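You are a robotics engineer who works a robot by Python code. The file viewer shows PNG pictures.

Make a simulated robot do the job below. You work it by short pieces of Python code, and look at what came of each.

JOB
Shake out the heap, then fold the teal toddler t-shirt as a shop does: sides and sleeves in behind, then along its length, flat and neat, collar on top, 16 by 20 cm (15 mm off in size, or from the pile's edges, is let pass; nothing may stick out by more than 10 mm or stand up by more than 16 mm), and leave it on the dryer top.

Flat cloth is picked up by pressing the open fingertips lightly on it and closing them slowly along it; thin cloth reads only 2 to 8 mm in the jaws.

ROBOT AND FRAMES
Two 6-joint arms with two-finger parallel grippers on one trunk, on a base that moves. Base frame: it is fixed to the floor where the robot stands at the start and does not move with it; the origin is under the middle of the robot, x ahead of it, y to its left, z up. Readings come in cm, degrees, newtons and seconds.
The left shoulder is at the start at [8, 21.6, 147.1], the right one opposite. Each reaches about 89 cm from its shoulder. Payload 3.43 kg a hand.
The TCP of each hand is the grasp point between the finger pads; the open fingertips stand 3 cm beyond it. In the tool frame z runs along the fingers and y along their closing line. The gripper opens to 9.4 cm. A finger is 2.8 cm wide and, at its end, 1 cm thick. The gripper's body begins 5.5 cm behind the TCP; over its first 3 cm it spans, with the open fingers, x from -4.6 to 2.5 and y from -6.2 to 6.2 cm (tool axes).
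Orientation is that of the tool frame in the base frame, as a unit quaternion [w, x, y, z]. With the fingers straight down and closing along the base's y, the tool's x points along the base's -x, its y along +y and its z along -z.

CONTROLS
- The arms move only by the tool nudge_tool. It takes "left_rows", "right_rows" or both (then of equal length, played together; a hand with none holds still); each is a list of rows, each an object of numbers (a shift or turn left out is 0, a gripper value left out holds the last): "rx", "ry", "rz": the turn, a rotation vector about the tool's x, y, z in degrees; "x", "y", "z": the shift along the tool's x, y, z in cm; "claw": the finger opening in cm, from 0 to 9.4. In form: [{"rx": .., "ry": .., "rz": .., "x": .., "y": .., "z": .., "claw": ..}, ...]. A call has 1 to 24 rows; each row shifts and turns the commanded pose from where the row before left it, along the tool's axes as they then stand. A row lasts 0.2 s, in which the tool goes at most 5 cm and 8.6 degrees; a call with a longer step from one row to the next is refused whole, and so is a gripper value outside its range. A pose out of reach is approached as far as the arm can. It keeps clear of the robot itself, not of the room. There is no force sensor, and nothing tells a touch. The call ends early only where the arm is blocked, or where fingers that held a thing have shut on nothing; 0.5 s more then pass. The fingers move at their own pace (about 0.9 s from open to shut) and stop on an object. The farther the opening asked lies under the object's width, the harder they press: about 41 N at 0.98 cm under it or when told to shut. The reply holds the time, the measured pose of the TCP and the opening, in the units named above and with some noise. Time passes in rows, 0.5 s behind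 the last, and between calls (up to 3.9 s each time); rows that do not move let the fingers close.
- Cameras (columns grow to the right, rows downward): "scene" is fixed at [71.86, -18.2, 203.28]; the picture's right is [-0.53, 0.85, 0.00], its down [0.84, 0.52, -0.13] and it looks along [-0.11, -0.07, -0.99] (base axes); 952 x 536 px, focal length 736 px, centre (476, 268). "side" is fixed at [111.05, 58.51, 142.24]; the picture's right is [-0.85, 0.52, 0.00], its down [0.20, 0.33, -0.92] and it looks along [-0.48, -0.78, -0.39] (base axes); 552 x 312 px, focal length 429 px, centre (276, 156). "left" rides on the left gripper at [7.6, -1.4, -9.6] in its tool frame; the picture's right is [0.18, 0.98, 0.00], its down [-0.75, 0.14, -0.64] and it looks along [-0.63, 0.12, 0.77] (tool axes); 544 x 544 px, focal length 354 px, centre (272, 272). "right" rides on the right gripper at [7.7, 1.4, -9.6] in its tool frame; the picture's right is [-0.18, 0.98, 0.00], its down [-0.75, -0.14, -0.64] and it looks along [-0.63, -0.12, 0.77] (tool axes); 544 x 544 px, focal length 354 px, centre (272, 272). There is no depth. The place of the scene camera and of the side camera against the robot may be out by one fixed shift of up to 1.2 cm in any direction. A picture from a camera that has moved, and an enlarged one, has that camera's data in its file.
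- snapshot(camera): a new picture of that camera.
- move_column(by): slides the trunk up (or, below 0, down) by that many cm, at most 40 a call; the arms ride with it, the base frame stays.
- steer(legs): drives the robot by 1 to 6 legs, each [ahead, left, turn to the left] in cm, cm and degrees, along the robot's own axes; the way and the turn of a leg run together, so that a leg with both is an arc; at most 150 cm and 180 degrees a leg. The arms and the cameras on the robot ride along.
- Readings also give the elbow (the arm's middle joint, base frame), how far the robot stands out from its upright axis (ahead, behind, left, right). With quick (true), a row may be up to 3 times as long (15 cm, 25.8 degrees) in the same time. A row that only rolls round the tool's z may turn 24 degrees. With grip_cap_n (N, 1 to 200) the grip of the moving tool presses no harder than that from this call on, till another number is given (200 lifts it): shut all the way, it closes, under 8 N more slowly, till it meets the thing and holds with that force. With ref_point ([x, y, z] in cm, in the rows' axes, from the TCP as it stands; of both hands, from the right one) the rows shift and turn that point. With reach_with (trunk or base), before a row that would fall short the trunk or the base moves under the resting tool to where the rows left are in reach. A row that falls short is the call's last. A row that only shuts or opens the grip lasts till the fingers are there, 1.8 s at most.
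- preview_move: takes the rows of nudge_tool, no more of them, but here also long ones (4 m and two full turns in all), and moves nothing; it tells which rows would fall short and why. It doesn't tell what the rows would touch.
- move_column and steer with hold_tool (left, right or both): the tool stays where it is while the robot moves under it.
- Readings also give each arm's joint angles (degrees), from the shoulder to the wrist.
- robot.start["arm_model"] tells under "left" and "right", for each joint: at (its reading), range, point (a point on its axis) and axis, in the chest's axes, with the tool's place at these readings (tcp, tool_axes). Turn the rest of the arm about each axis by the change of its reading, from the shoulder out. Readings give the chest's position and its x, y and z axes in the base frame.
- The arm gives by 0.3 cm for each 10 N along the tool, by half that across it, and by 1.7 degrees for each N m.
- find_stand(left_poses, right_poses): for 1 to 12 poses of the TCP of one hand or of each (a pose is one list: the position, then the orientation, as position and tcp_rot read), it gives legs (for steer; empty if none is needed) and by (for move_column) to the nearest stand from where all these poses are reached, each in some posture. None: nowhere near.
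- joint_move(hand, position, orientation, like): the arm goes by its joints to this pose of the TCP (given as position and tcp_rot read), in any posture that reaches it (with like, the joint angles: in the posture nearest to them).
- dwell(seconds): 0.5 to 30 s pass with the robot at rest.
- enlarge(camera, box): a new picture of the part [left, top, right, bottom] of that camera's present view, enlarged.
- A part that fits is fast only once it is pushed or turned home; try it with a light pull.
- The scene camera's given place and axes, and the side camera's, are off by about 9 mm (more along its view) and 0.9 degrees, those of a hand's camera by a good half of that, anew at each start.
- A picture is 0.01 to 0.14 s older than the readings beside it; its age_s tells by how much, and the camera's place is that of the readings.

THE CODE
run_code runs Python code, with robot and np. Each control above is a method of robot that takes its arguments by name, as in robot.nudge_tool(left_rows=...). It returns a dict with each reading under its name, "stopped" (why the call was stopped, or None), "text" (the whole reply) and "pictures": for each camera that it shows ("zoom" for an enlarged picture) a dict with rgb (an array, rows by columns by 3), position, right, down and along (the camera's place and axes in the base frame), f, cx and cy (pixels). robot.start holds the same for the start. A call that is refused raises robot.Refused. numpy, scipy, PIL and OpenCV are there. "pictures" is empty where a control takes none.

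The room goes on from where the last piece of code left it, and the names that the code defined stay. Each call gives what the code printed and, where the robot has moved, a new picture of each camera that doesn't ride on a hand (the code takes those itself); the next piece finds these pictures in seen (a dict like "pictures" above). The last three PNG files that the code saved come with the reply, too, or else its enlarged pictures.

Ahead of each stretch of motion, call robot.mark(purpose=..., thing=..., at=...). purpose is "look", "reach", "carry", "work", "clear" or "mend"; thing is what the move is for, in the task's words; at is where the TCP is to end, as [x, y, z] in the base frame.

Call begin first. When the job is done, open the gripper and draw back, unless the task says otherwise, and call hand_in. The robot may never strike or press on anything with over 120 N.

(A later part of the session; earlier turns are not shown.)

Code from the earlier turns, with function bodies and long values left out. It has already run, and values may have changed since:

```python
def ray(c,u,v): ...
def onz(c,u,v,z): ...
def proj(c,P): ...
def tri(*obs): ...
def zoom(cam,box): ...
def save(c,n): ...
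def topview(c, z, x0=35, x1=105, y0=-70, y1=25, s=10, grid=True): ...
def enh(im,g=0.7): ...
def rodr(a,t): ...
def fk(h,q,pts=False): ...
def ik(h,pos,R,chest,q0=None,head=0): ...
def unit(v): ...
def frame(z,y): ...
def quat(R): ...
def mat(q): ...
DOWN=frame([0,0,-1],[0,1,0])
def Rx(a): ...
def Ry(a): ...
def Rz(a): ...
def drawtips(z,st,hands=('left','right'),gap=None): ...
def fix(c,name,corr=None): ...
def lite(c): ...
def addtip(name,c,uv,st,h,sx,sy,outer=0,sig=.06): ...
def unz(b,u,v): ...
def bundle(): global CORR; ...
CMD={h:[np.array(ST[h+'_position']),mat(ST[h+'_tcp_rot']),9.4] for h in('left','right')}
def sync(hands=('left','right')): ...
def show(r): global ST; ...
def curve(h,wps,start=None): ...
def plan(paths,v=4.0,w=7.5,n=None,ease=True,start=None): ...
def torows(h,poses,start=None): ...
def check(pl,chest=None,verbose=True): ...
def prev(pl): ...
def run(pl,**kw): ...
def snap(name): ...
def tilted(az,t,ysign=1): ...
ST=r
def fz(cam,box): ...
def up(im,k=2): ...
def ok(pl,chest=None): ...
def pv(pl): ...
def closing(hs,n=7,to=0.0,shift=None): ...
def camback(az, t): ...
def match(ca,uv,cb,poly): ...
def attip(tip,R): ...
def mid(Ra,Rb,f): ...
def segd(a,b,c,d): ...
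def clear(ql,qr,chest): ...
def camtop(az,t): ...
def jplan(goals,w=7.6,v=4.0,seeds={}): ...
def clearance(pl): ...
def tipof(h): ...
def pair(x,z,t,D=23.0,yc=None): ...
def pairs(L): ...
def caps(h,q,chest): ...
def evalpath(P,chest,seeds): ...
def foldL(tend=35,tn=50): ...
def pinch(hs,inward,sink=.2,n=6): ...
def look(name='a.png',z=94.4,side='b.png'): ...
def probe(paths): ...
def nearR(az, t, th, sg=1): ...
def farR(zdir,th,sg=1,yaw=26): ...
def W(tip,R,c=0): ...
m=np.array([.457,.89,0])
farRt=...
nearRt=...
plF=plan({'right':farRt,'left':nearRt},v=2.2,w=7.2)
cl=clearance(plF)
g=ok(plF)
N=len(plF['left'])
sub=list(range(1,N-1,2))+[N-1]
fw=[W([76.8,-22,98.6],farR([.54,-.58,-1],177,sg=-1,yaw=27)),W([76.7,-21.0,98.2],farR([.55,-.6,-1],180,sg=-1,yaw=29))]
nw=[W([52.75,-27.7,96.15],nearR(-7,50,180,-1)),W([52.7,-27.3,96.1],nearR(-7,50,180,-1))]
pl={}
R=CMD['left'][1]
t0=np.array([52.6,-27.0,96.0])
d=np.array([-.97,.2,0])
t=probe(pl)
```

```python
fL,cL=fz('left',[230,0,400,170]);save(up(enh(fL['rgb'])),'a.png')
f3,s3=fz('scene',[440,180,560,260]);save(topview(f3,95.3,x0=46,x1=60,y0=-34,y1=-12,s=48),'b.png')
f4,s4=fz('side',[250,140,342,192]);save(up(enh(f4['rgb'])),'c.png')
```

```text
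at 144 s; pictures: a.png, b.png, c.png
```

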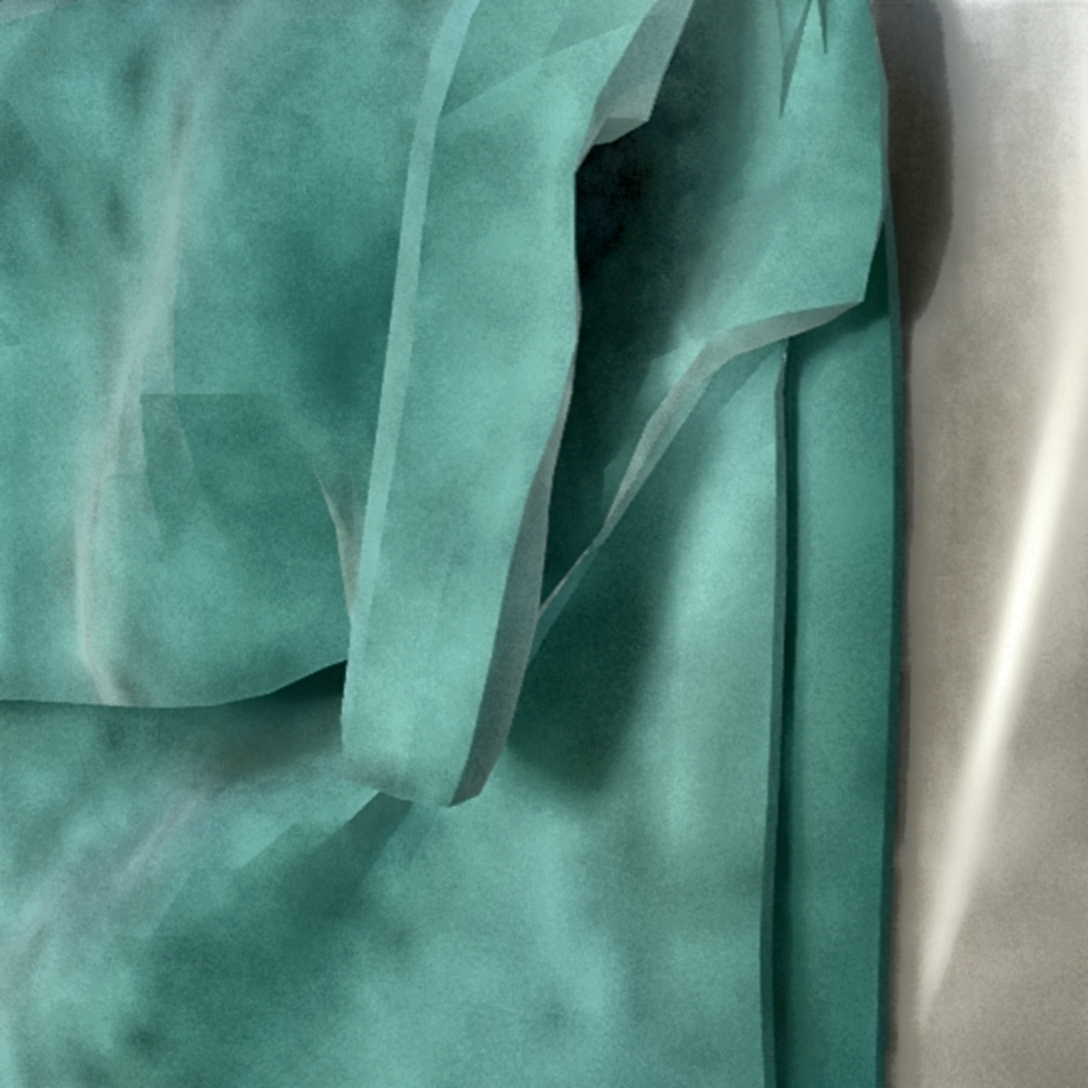

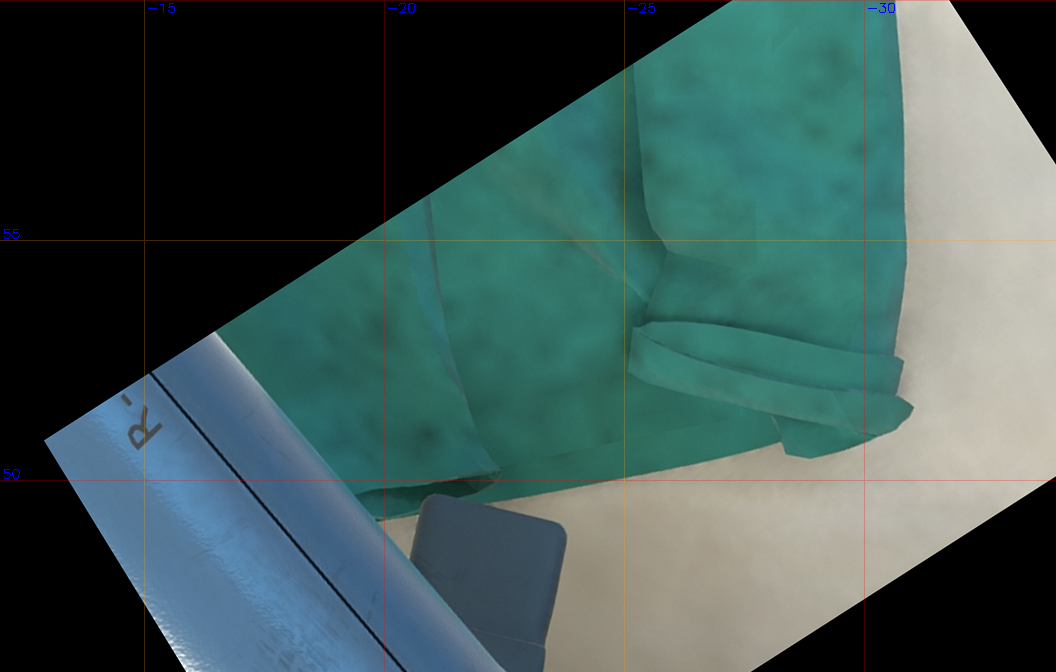

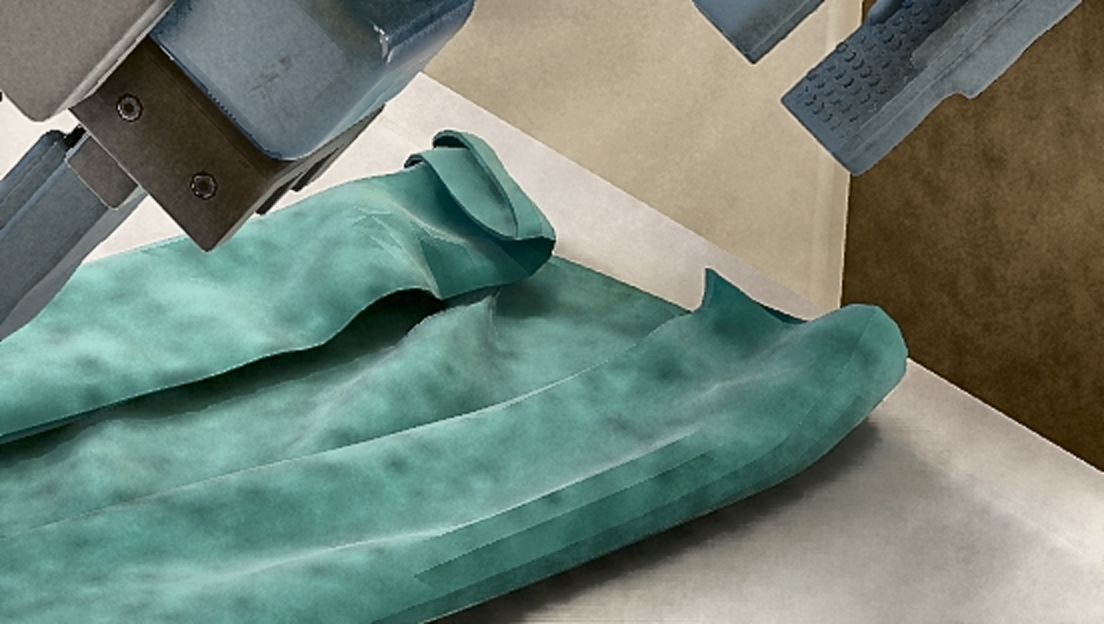

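```python
f1,s1=fz('scene',[330,180,560,480]);save(enh(f1['rgb']),'a.png')
f5,s5=fz('scene',[335,320,475,420]);save(enh(f5['rgb']),'b.png')
f6,s6=fz('side',[158,160,268,228]);save(up(enh(f6['rgb'])),'c.png')
def tvpt(u,v,z=95.3,x1=60,y1=-12,s=48): return np.array([x1-v/s,y1-u/s,z])
for nm,tv,hl,sd in [('roll corner near',(630,372),(452,805),(555,240)),('roll corner far',(633,328),(343,745),(520,238)),('front hem peak',(785,455),(862,300),None)]:
    o=[(f3,*proj(f3,tvpt(*tv))),(fL,hl[0]/2,hl[1]/2)]+([(f4,sd[0]/2,sd[1]/2)] if sd else [])
    print(nm,tri(*o))
print('left flap corner',tri((f3,*proj(f3,tvpt(500,473))),(f4,708/2,268/2)))
print('roll top',match(f4,(450/2,130/2),f3,[proj(f3,tvpt(*q)) for q in [(700,355),(850,392),(900,395)]]))
```

```text
roll corner near (array([ 52.34, -24.94,  95.82]), [0.15, 0.2, 0.06])
roll corner far (array([ 53.27, -25.08,  96.05]), [0.06, 0.03, 0.03])
front hem peak (array([ 50.36, -28.28,  94.45]), [0.16, 0.16])
left flap corner (array([ 50.2 , -22.4 ,  95.64]), [0.01, 0.01])
roll top (array([ 52.09, -29.54,  96.72]), 0.0)
at 144 s; pictures: a.png, b.png, c.png
```

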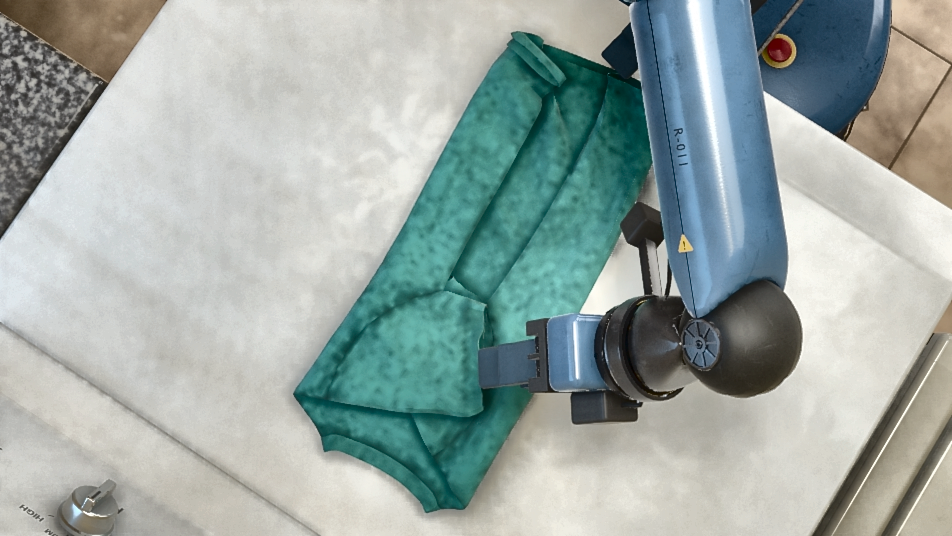

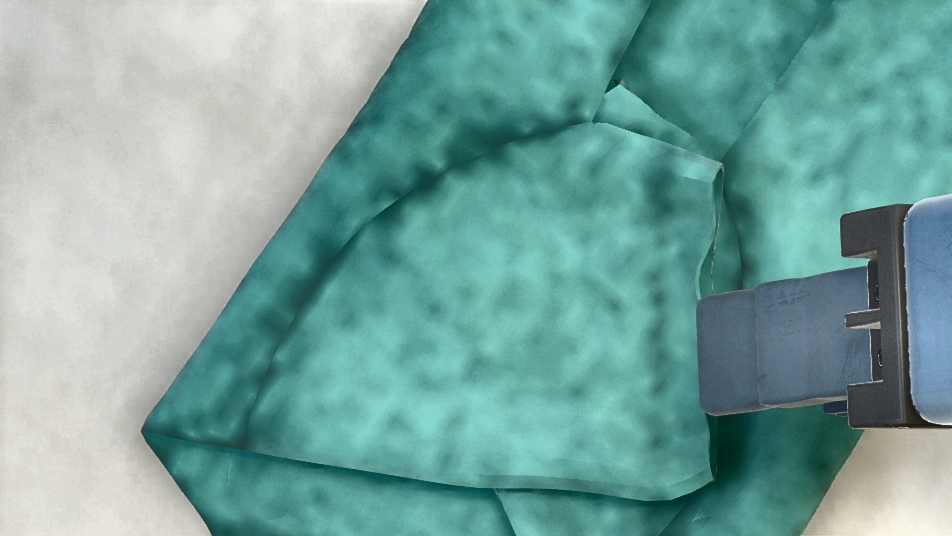

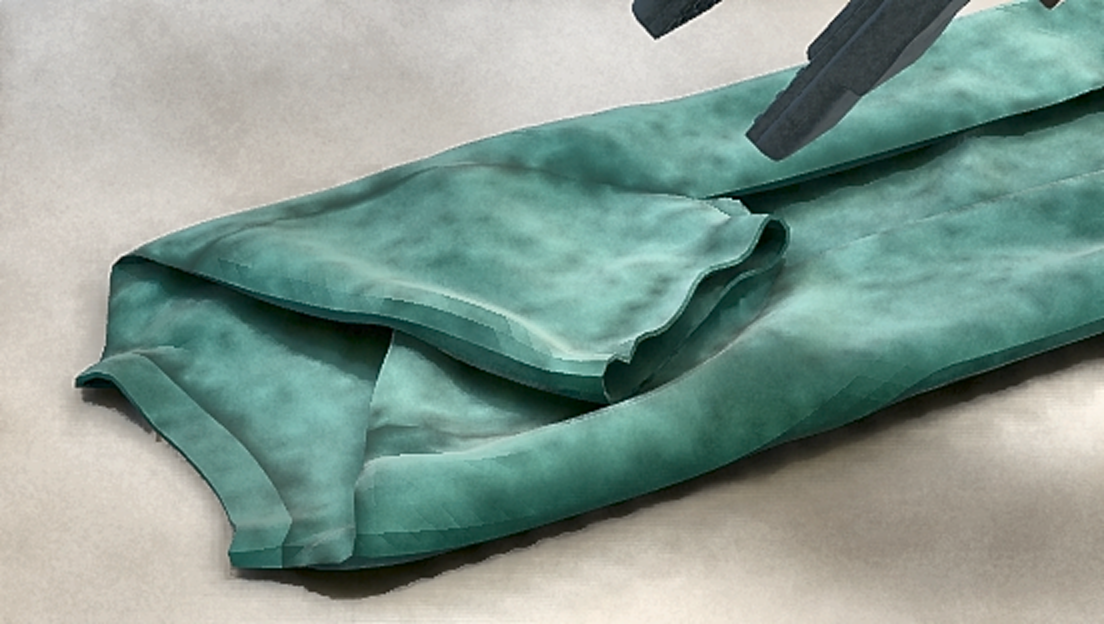

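```python
for nm,a,b in [('cuff top corner',(f5,714,480),(f6,604/2,375/2)),('cuff near corner',(f5,722,168),(f6,778/2,218/2)),('R shoulder',(f5,142,430),(f6,118/2,262/2)),
               ('collar R',(f1,323,450),(f6,76/2,380/2)),('collar L',(f1,427,512),(f6,230/2,555/2)),('L shoulder',(f1,463,509),(f6,352/2,553/2)),('sleeves cross',(f5,495,488),(f6,392/2,330/2))]:
    print(nm,tri(a,b))
print('flap edge',[match(f6,np.array(uv)/2,f1,[(455,275),(490,200),(520,140),(543,105)]) for uv in [(850,150),(1000,115)]])
print('L fold top',[match(f6,np.array(uv)/2,f1,[(455,490),(470,465),(490,430)]) for uv in [(420,455),(520,435)]])
```

```text
cuff top corner (array([ 78.47, -16.26,  95.69]), [0.04, 0.04])
cuff near corner (array([ 71.55, -20.57,  96.04]), [0.08, 0.08])
R shoulder (array([ 85.61, -29.87,  94.59]), [0.09, 0.09])
collar R (array([ 88.16, -25.43,  94.07]), [0.04, 0.04])
collar L (array([ 87.79, -15.76,  94.16]), [0.02, 0.02])
L shoulder (array([ 85.89, -13.45,  94.8 ]), [0.07, 0.07])
sleeves cross (array([ 81.76, -21.04,  95.62]), [0.04, 0.04])
flap edge [(array([ 67.54, -24.49,  95.26]), 0.01), (array([ 62.57, -25.18,  94.74]), 0.01)]
L fold top [(array([ 83.54, -14.88,  95.82]), 0.01), (array([ 81.1 , -14.96,  95.54]), 0.02)]
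at 144 s; pictures: none, as the robot has not moved
```

```python
Rl0=CMD['left'][1];Rr0=CMD['right'][1]
Rs=Rz(-6)@tilted(0,2,-1)
RrW=Rz(-20)@Ry(-15)@DOWN
wl=[W([52,-23.5,100.5],mid(Rl0,Rs,.45),0.8),W([55.3,-27.2,99],mid(Rl0,Rs,.9),0),W([55.4,-27.7,96.6],Rs,0),W([55.3,-27.7,94.95],Rs,0)]
wr=[W([78,-27,104],mid(Rr0,RrW,.45),2.8),W([81,-38,103.5],mid(Rr0,RrW,.9),2.8),W([82,-40,103],RrW,2.8),W([82,-40.5,102.5],RrW,2.8)]
pl=plan({'left':wl,'right':wr},v=3.2,w=7.2)
cl=clearance(pl);print(cl);g=ok(pl);t=probe(pl);print(t)
robot.mark(purpose='mend',thing='rolled hem of the t-shirt',at=list(wl[-1][0]))
if g and t=='ok' and min(cl)>2:
    r=run(pl)
    c,cL=snap('left');save(up(enh(c['rgb'])),'a.png')
    f4,s4=fz('side',[250,140,342,192]);save(up(enh(f4['rgb'])),'b.png')
```

```text
[6.0, 4.3, 3.3, 3.0, 2.8, 2.4, 2.4, 2.9, 4.5, 5.2]
left 10 rows; short: [] q end [-39.  13.  88.  -1. -99. 122.] max dq 9
right 10 rows; short: [] q end [ -5.  35.  65.  -6. -86.  25.] max dq 6
ok
t 146.5 stopped None chest [12.51, -22.01, 150.69]
  left [ 55.26 -27.78  98.07] gap 0.0 err [ 0.06 -0.09  0.12] [ 0.  -0.   0.2] q [-38.7, 12.9, 0.0, 87.9, -1.2, -99.2, 122.7]
  right [ 81.16 -40.24 105.44] gap 2.85 err [-0.11 -0.01  0.04] [ 0.3 -0.  -0.2] q [-5.2, 35.3, 0.0, 64.8, -6.1, -86.6, 25.1]
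at 147 s; pictures: scene, side, a.png, b.png
```

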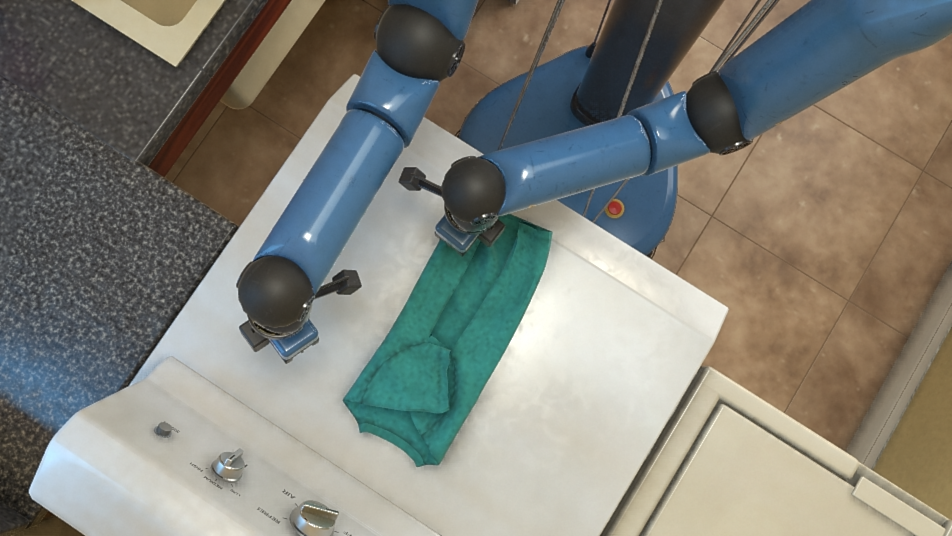

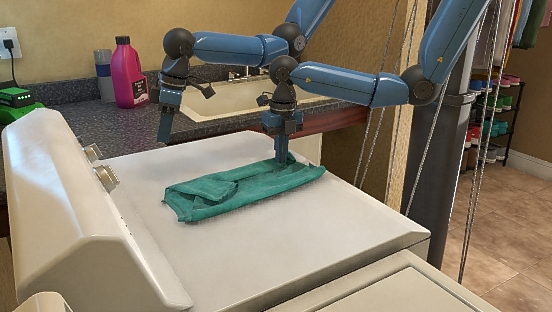

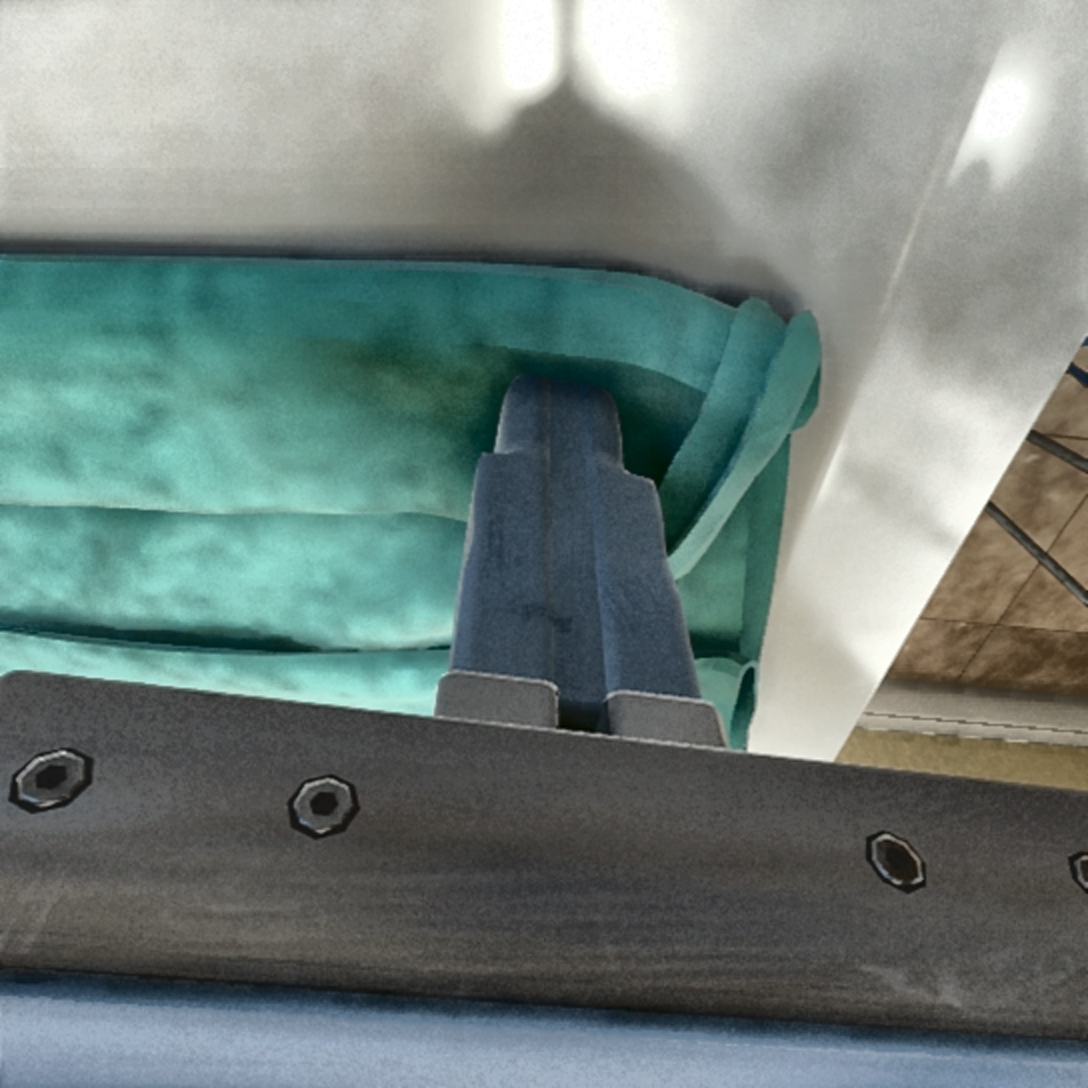

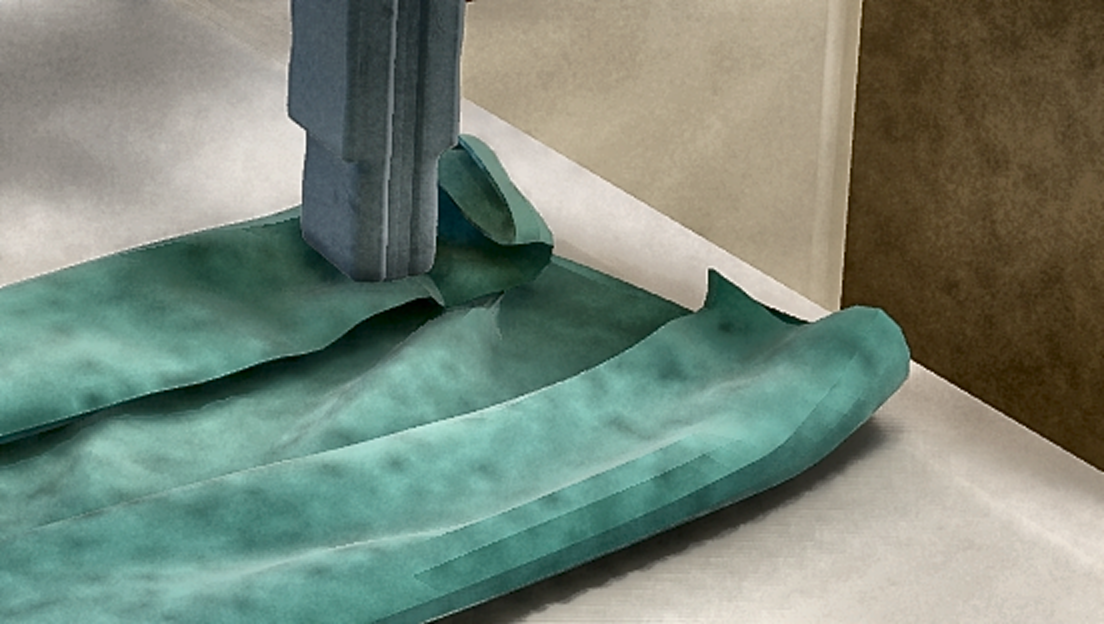

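```python
pl={'left':[W([x,-27.7,z],Rs,0) for x,z in [(54.8,95.1),(54.1,95.2),(53.4,95.2),(52.8,95.2)]]}
if probe(pl)=='ok':
    r=run(pl)
    c,cL=snap('left');save(up(enh(c['rgb'])),'c.png')
    f1,f2=look(z=95)
```

```text
t 147.9 stopped None chest [12.53, -22.05, 150.69]
  left [ 52.73 -27.75  98.34] gap 0.0 err [ 0.03 -0.06  0.14] [-0.1 -0.1  0.2] q [-40.9, 9.7, 0.0, 92.8, -1.3, -100.7, 124.8]
  right [ 81.18 -40.24 105.44] gap 2.85 err [-0.09 -0.01  0.04] [ 0.2 -0.1 -0.2] q [-5.3, 35.3, 0.0, 64.9, -6.2, -86.6, 25.1]
at 148 s; pictures: scene, side, c.png, a.png, b.png
```

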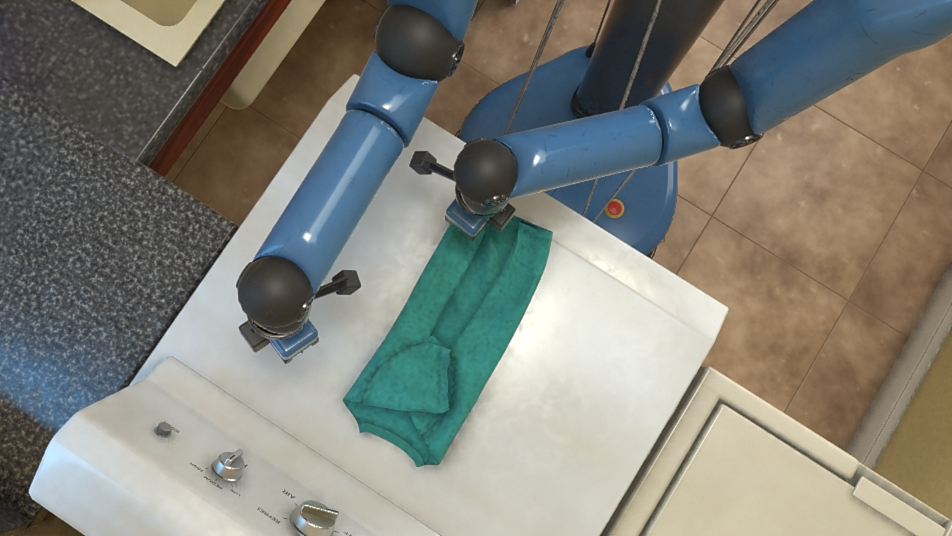

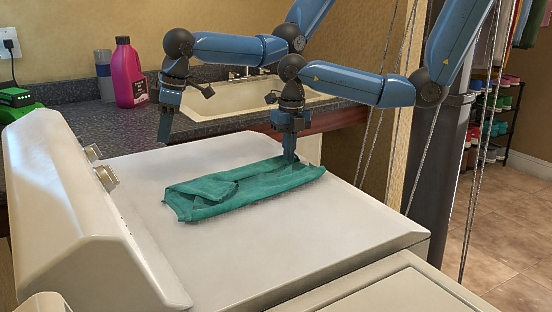

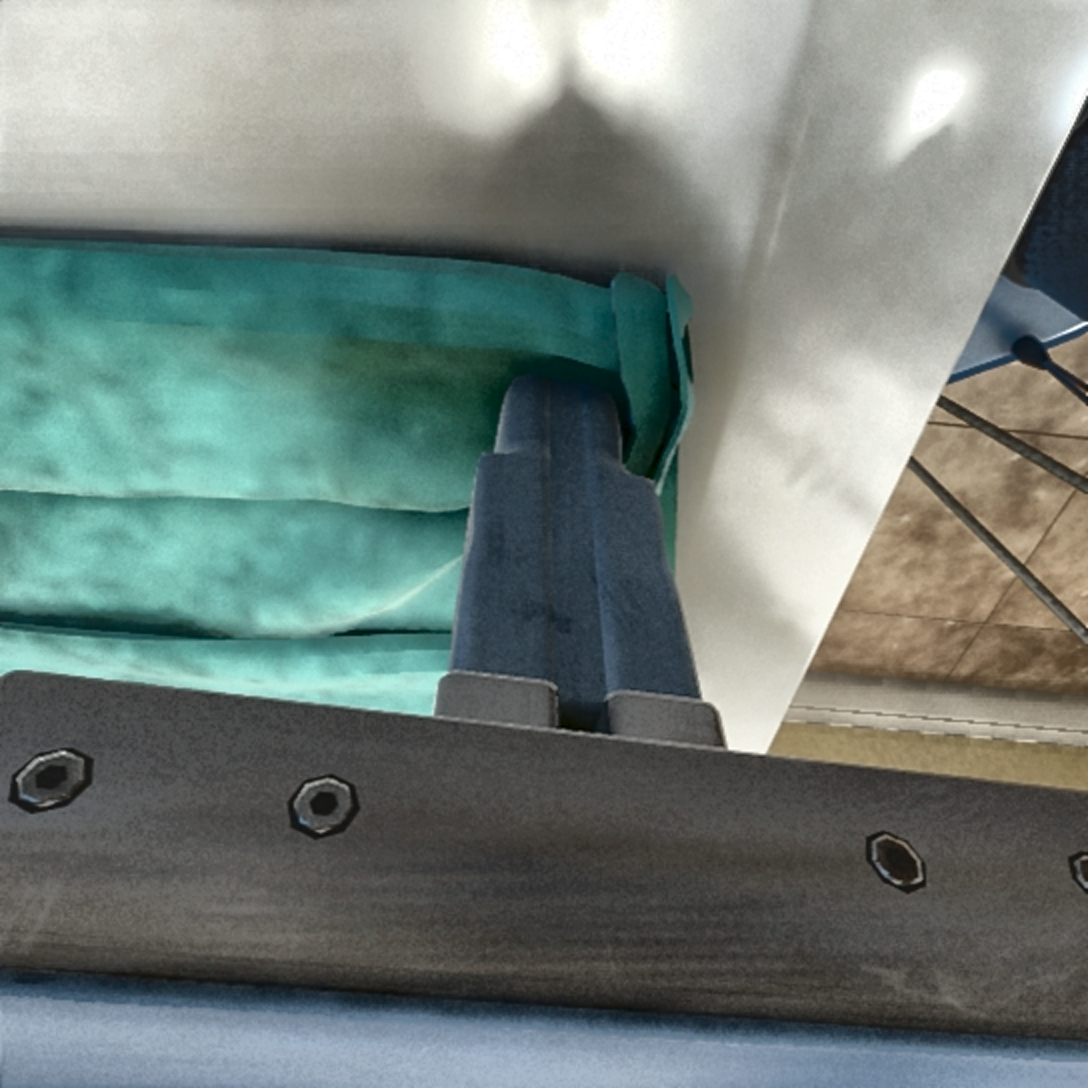

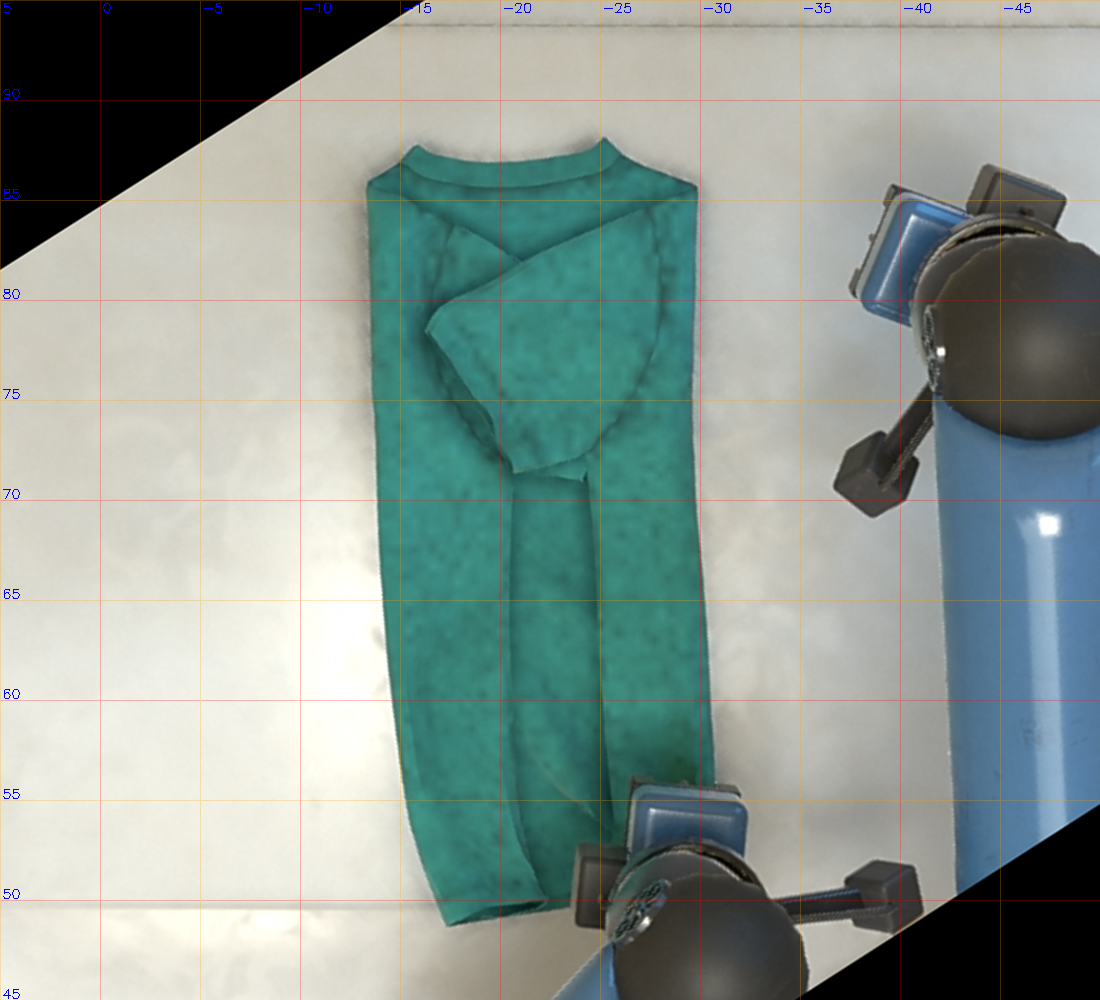

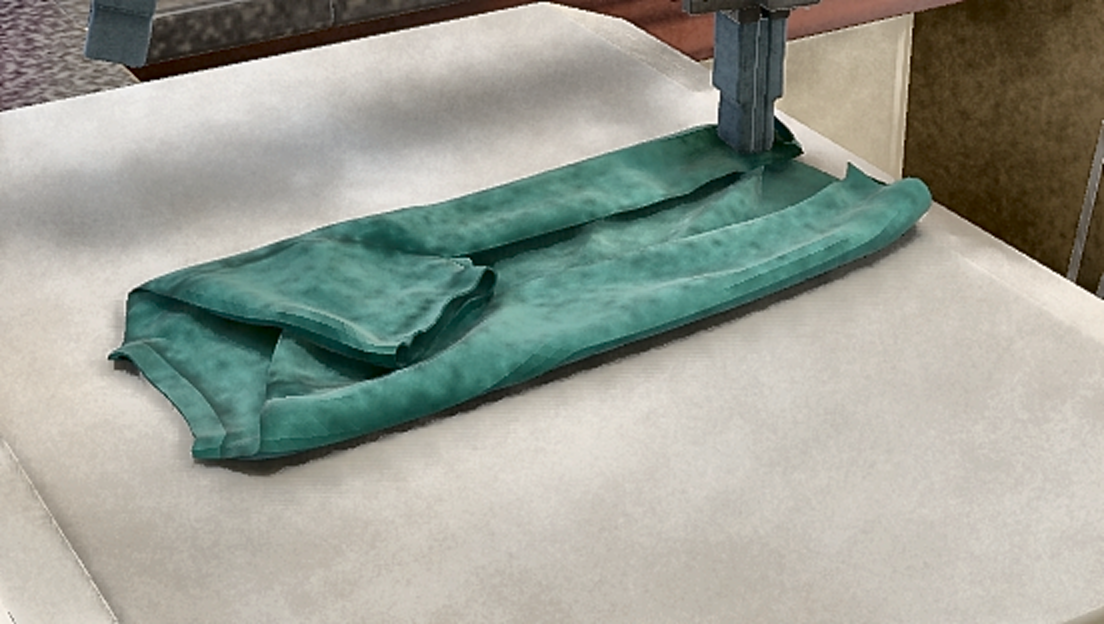

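```python
pl={'left':[W([x,y,z],Rs,0) for x,y,z in [(52.2,-27.9,95.1),(51.4,-28.1,95.05),(50.6,-28.2,95.0),(49.8,-28.2,95.0),(49.0,-28.1,95.4),(48.6,-27.3,97),(48.8,-26,98.6)]]}
if probe(pl)=='ok':
    r=run(pl)
    c,cL=snap('left');save(up(enh(c['rgb'])),'c.png')
    f1,f2=look(z=95)
```

```text
t 149.7 stopped None chest [12.57, -22.04, 150.69]
  left [ 48.73 -26.04 101.74] gap 0.0 err [ 0.03 -0.05  0.14] [-0.1 -0.1  0.2] q [-42.9, 4.2, 0.0, 105.9, -1.3, -108.3, 126.6]
  right [ 81.2  -40.23 105.42] gap 2.85 err [-0.07  0.    0.02] [ 0.2 -0.1 -0.2] q [-5.3, 35.3, 0.0, 64.9, -6.2, -86.6, 25.1]
at 150 s; pictures: scene, side, c.png, a.png, b.png
```

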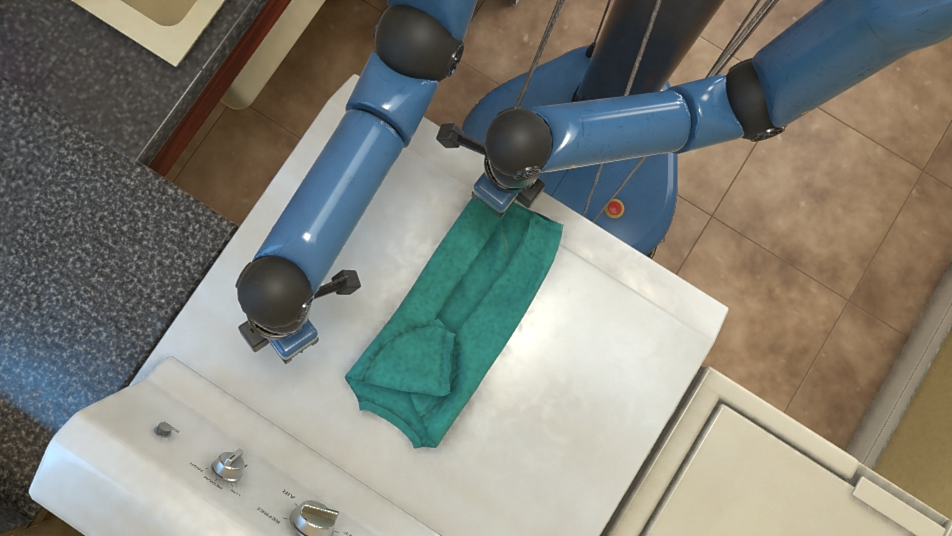

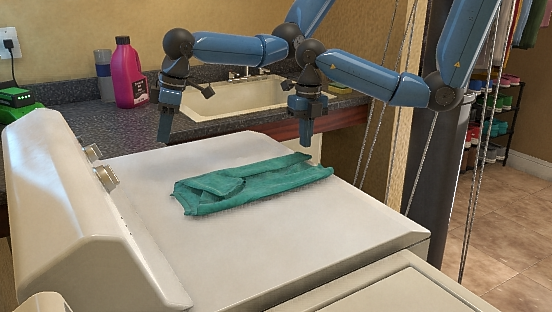

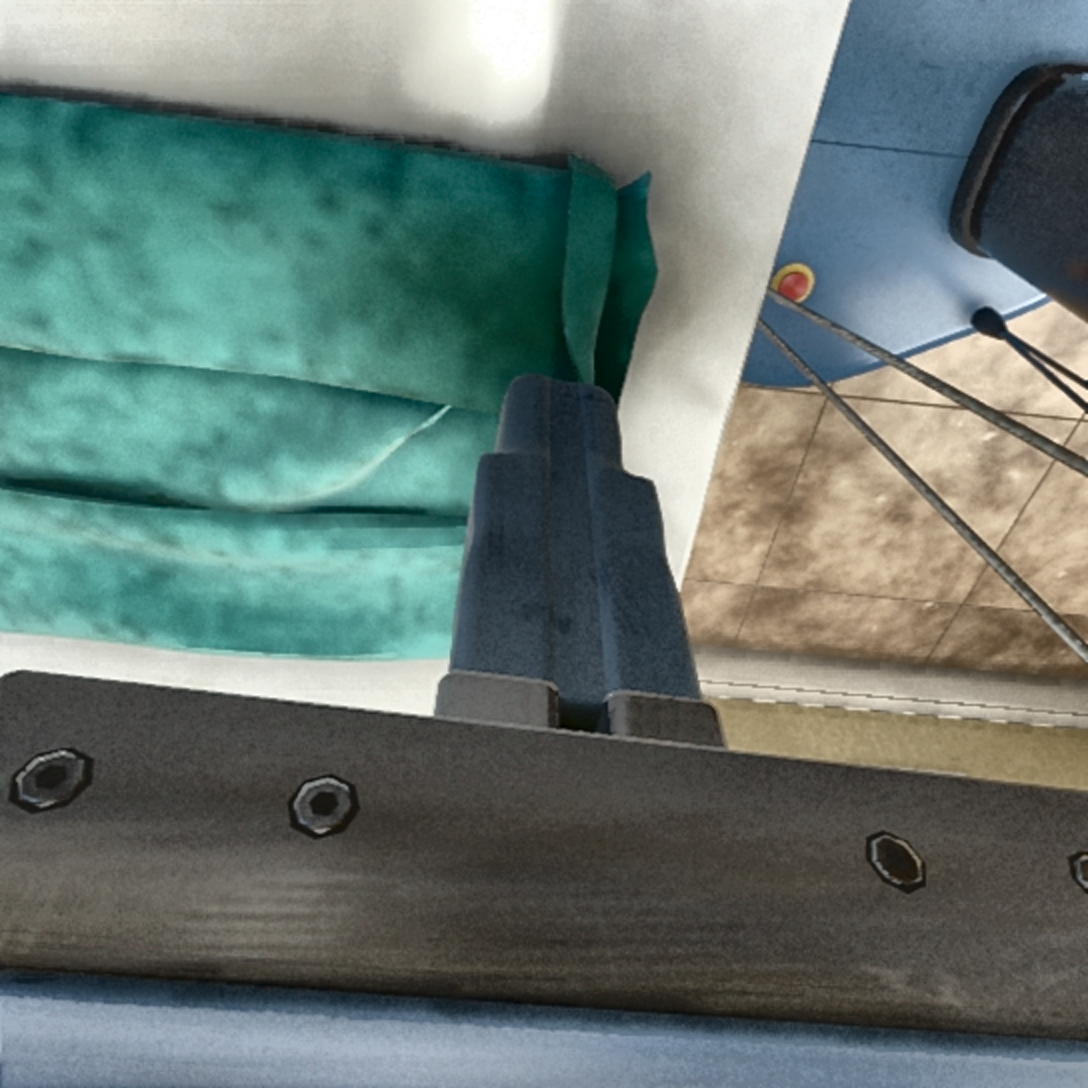

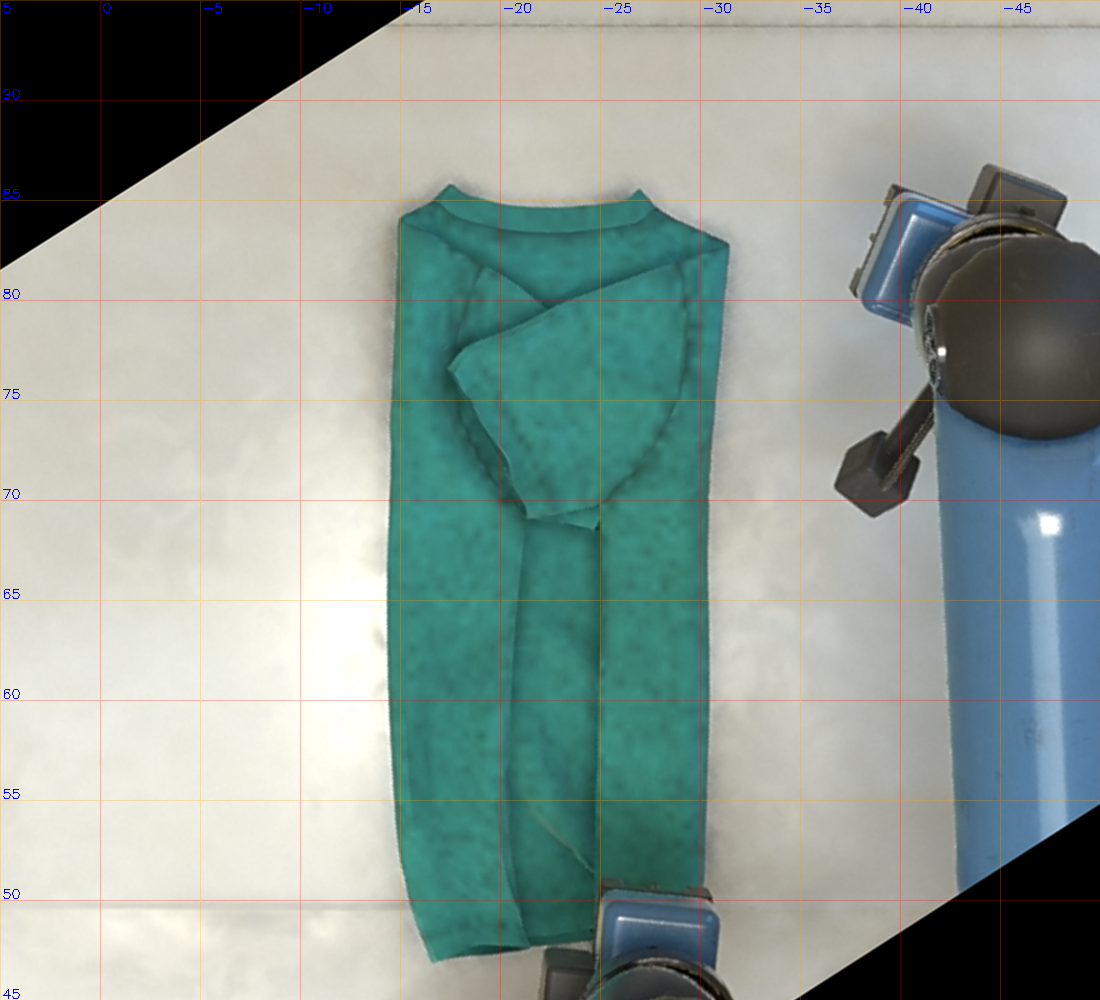

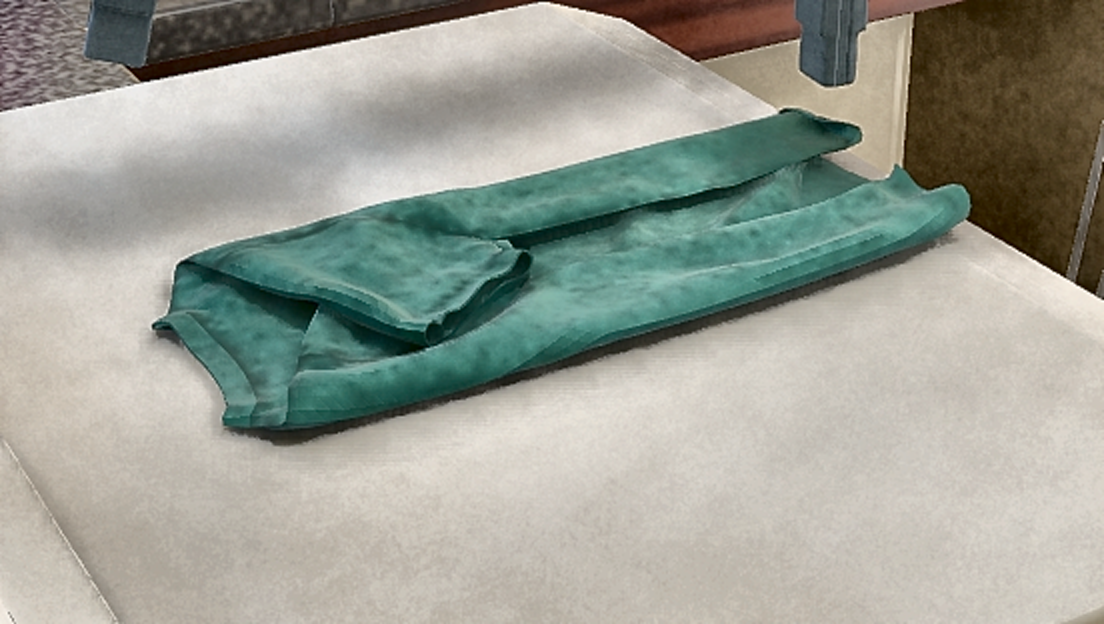

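```python
def sideR(sg,t,th,cam=-1,fw=0):
    # sg=+1 left side (fingers point to -y); t tilt from vertical; th flip angle; cam=-1: camera toward robot at th=0
    z=tilted(-sg*(90-fw),t)[:,2];u=cam*np.array([np.cos(np.radians(th)),0,np.sin(np.radians(th))])
    x=unit(u-z*(u@z));return np.column_stack([x,np.cross(z,x),z])
def flip(cam,fw):
    L=[(81,94.2,12,0),(84,95,25,0),(81,99,55,40),(76,104.5,78,75),(70.5,109,85,92),(64,105,80,115),(58,100,66,150),(54.5,96.8,55,180)]
    return {h:[(attip([x,-22.7+sg*6,z],sideR(sg,t,th,cam,fw)),sideR(sg,t,th,cam,fw)) for x,z,t,th in L] for h,sg in(('left',1),('right',-1))}
for cz in (150.7,144,138):
  for cam in (-1,1):
    for fw in (0,15):
        P=flip(cam,fw);q=np.array([-10,40,40,10,-80,10 if cam<0 else -160.]);o=[]
        for p,R in P['left']:
            q,e=ik('left',p,R,np.array([12.55,-22.07,cz]),q);o.append((int(q[5]),round(e,1)))
        print(cz,cam,fw,o,q.round(0))
```

```text
150.7 -1 0 [(5, 1.3), (-4, 3.1), (-57, 2.3), (-105, 0.8), (-102, 0.0), (-124, 0.0), (-158, 0.0), (-171, 3.1)] [   2.   -3.   96.   51.  -94. -172.]
150.7 -1 15 [(6, 0.5), (-4, 1.5), (-48, 0.0), (-86, 0.0), (-94, 0.0), (-117, 0.0), (-155, 0.0), (-171, 2.7)] [   1.  -10.  103.   49.  -81. -172.]
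150.7 1 0 [(-171, 1.4), (-171, 4.2), (-171, 14.9), (-171, 24.7), (-102, 0.0), (-123, 0.0), (-158, 0.0), (-171, 3.1)] [   2.   -3.   96. -129.   94. -172.]
150.7 1 15 [(-171, 0.6), (-171, 2.9), (-171, 12.1), (-171, 19.8), (-94, 0.0), (-117, 0.0), (-155, 0.0), (-171, 2.7)] [   1.  -10.  103. -131.   81. -172.]
144 -1 0 [(9, 0.0), (-2, 0.8), (-50, 0.0), (-84, 0.0), (-88, 0.0), (-111, 0.0), (-146, 0.0), (-171, 0.4)] [   5.   -2.  104.   56. -101. -172.]
144 -1 15 [(10, 0.0), (3, 0.0), (-34, 0.0), (-72, 0.0), (-82, 0.0), (-105, 0.0), (-144, 0.0), (-171, 0.4)] [   4.  -10.  112.   53.  -88. -172.]
144 1 0 [(-170, 0.0), (-171, 2.3), (-171, 13.0), (-171, 23.1), (-171, 25.7), (-111, 0.0), (-146, 0.0), (-171, 0.4)] [   5.   -2.  104. -124.  101. -172.]
144 1 15 [(-169, 0.0), (-171, 1.2), (-171, 10.4), (-171, 19.2), (-82, 0.0), (-105, 0.0), (-144, 0.0), (-171, 0.4)] [   4.  -10.  112. -127.   88. -172.]
138 -1 0 [(11, 0.0), (4, 0.0), (-35, 0.0), (-71, 0.0), (-78, 0.0), (-100, 0.0), (-136, 0.0), (-164, 0.0)] [   5.   -1.  113.   58. -107. -164.]
138 -1 15 [(12, 0.0), (8, 0.0), (-25, 0.0), (-61, 0.0), (-72, 0.0), (-95, 0.0), (-134, 0.0), (-164, 0.0)] [   5.   -8.  121.   54.  -95. -165.]
138 1 0 [(-168, 0.0), (-171, 0.9), (-171, 11.1), (-171, 21.0), (-171, 23.4), (-171, 29.9), (-171, 40.5), (-171, 48.4)] [   6.   34.  147.  115. -115. -172.]
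138 1 15 [(-167, 0.0), (-171, 0.0), (-171, 8.8), (-171, 17.8), (-171, 19.9), (-95, 0.0), (-134, 0.0), (-164, 0.0)] [   5.   -9.  121. -126.   95. -165.]
at 150 s; pictures: none, as the robot has not moved
```

```python
Rl0=CMD['left'][1];Rv=Ry(-32)@DOWN
wl=[W([52,-21,101],mid(Rl0,Rv,.5),1.5),W([54.5,-17.5,101],Rv,4)]
pl=plan({'left':wl},v=3,w=7.6)
g=ok(pl);t=probe(pl);print(t,min(clearance(pl)))
robot.mark(purpose='reach',thing='left side of the t-shirt',at=list(wl[-1][0]))
if g and t=='ok':
    r=run(pl)
    fL,cL=snap('left');save(up(enh(fL['rgb'])),'a.png')
    f3,s3=fz('scene',[440,160,600,280]);save(topview(f3,95,x0=44,x1=60,y0=-34,y1=-12,s=48),'b.png')
```

```text
left 13 rows; short: [] q end [-38. -12. 120. -19. -83.  36.] max dq 8
ok 5.6
t 153.4 stopped None chest [12.55, -22.06, 150.69]
  left [ 52.94 -17.58 103.64] gap 4.1 err [ 0.03 -0.08  0.1 ] [-0.  -0.2  0.1] q [-38.4, -11.9, 0.0, 120.4, -19.5, -82.6, 36.6]
  right [ 81.19 -40.25 105.42] gap 2.85 err [-0.08 -0.02  0.02] [ 0.2 -0.1 -0.2] q [-5.3, 35.3, 0.0, 64.9, -6.2, -86.6, 25.1]
at 153 s; pictures: scene, side, a.png, b.png
```

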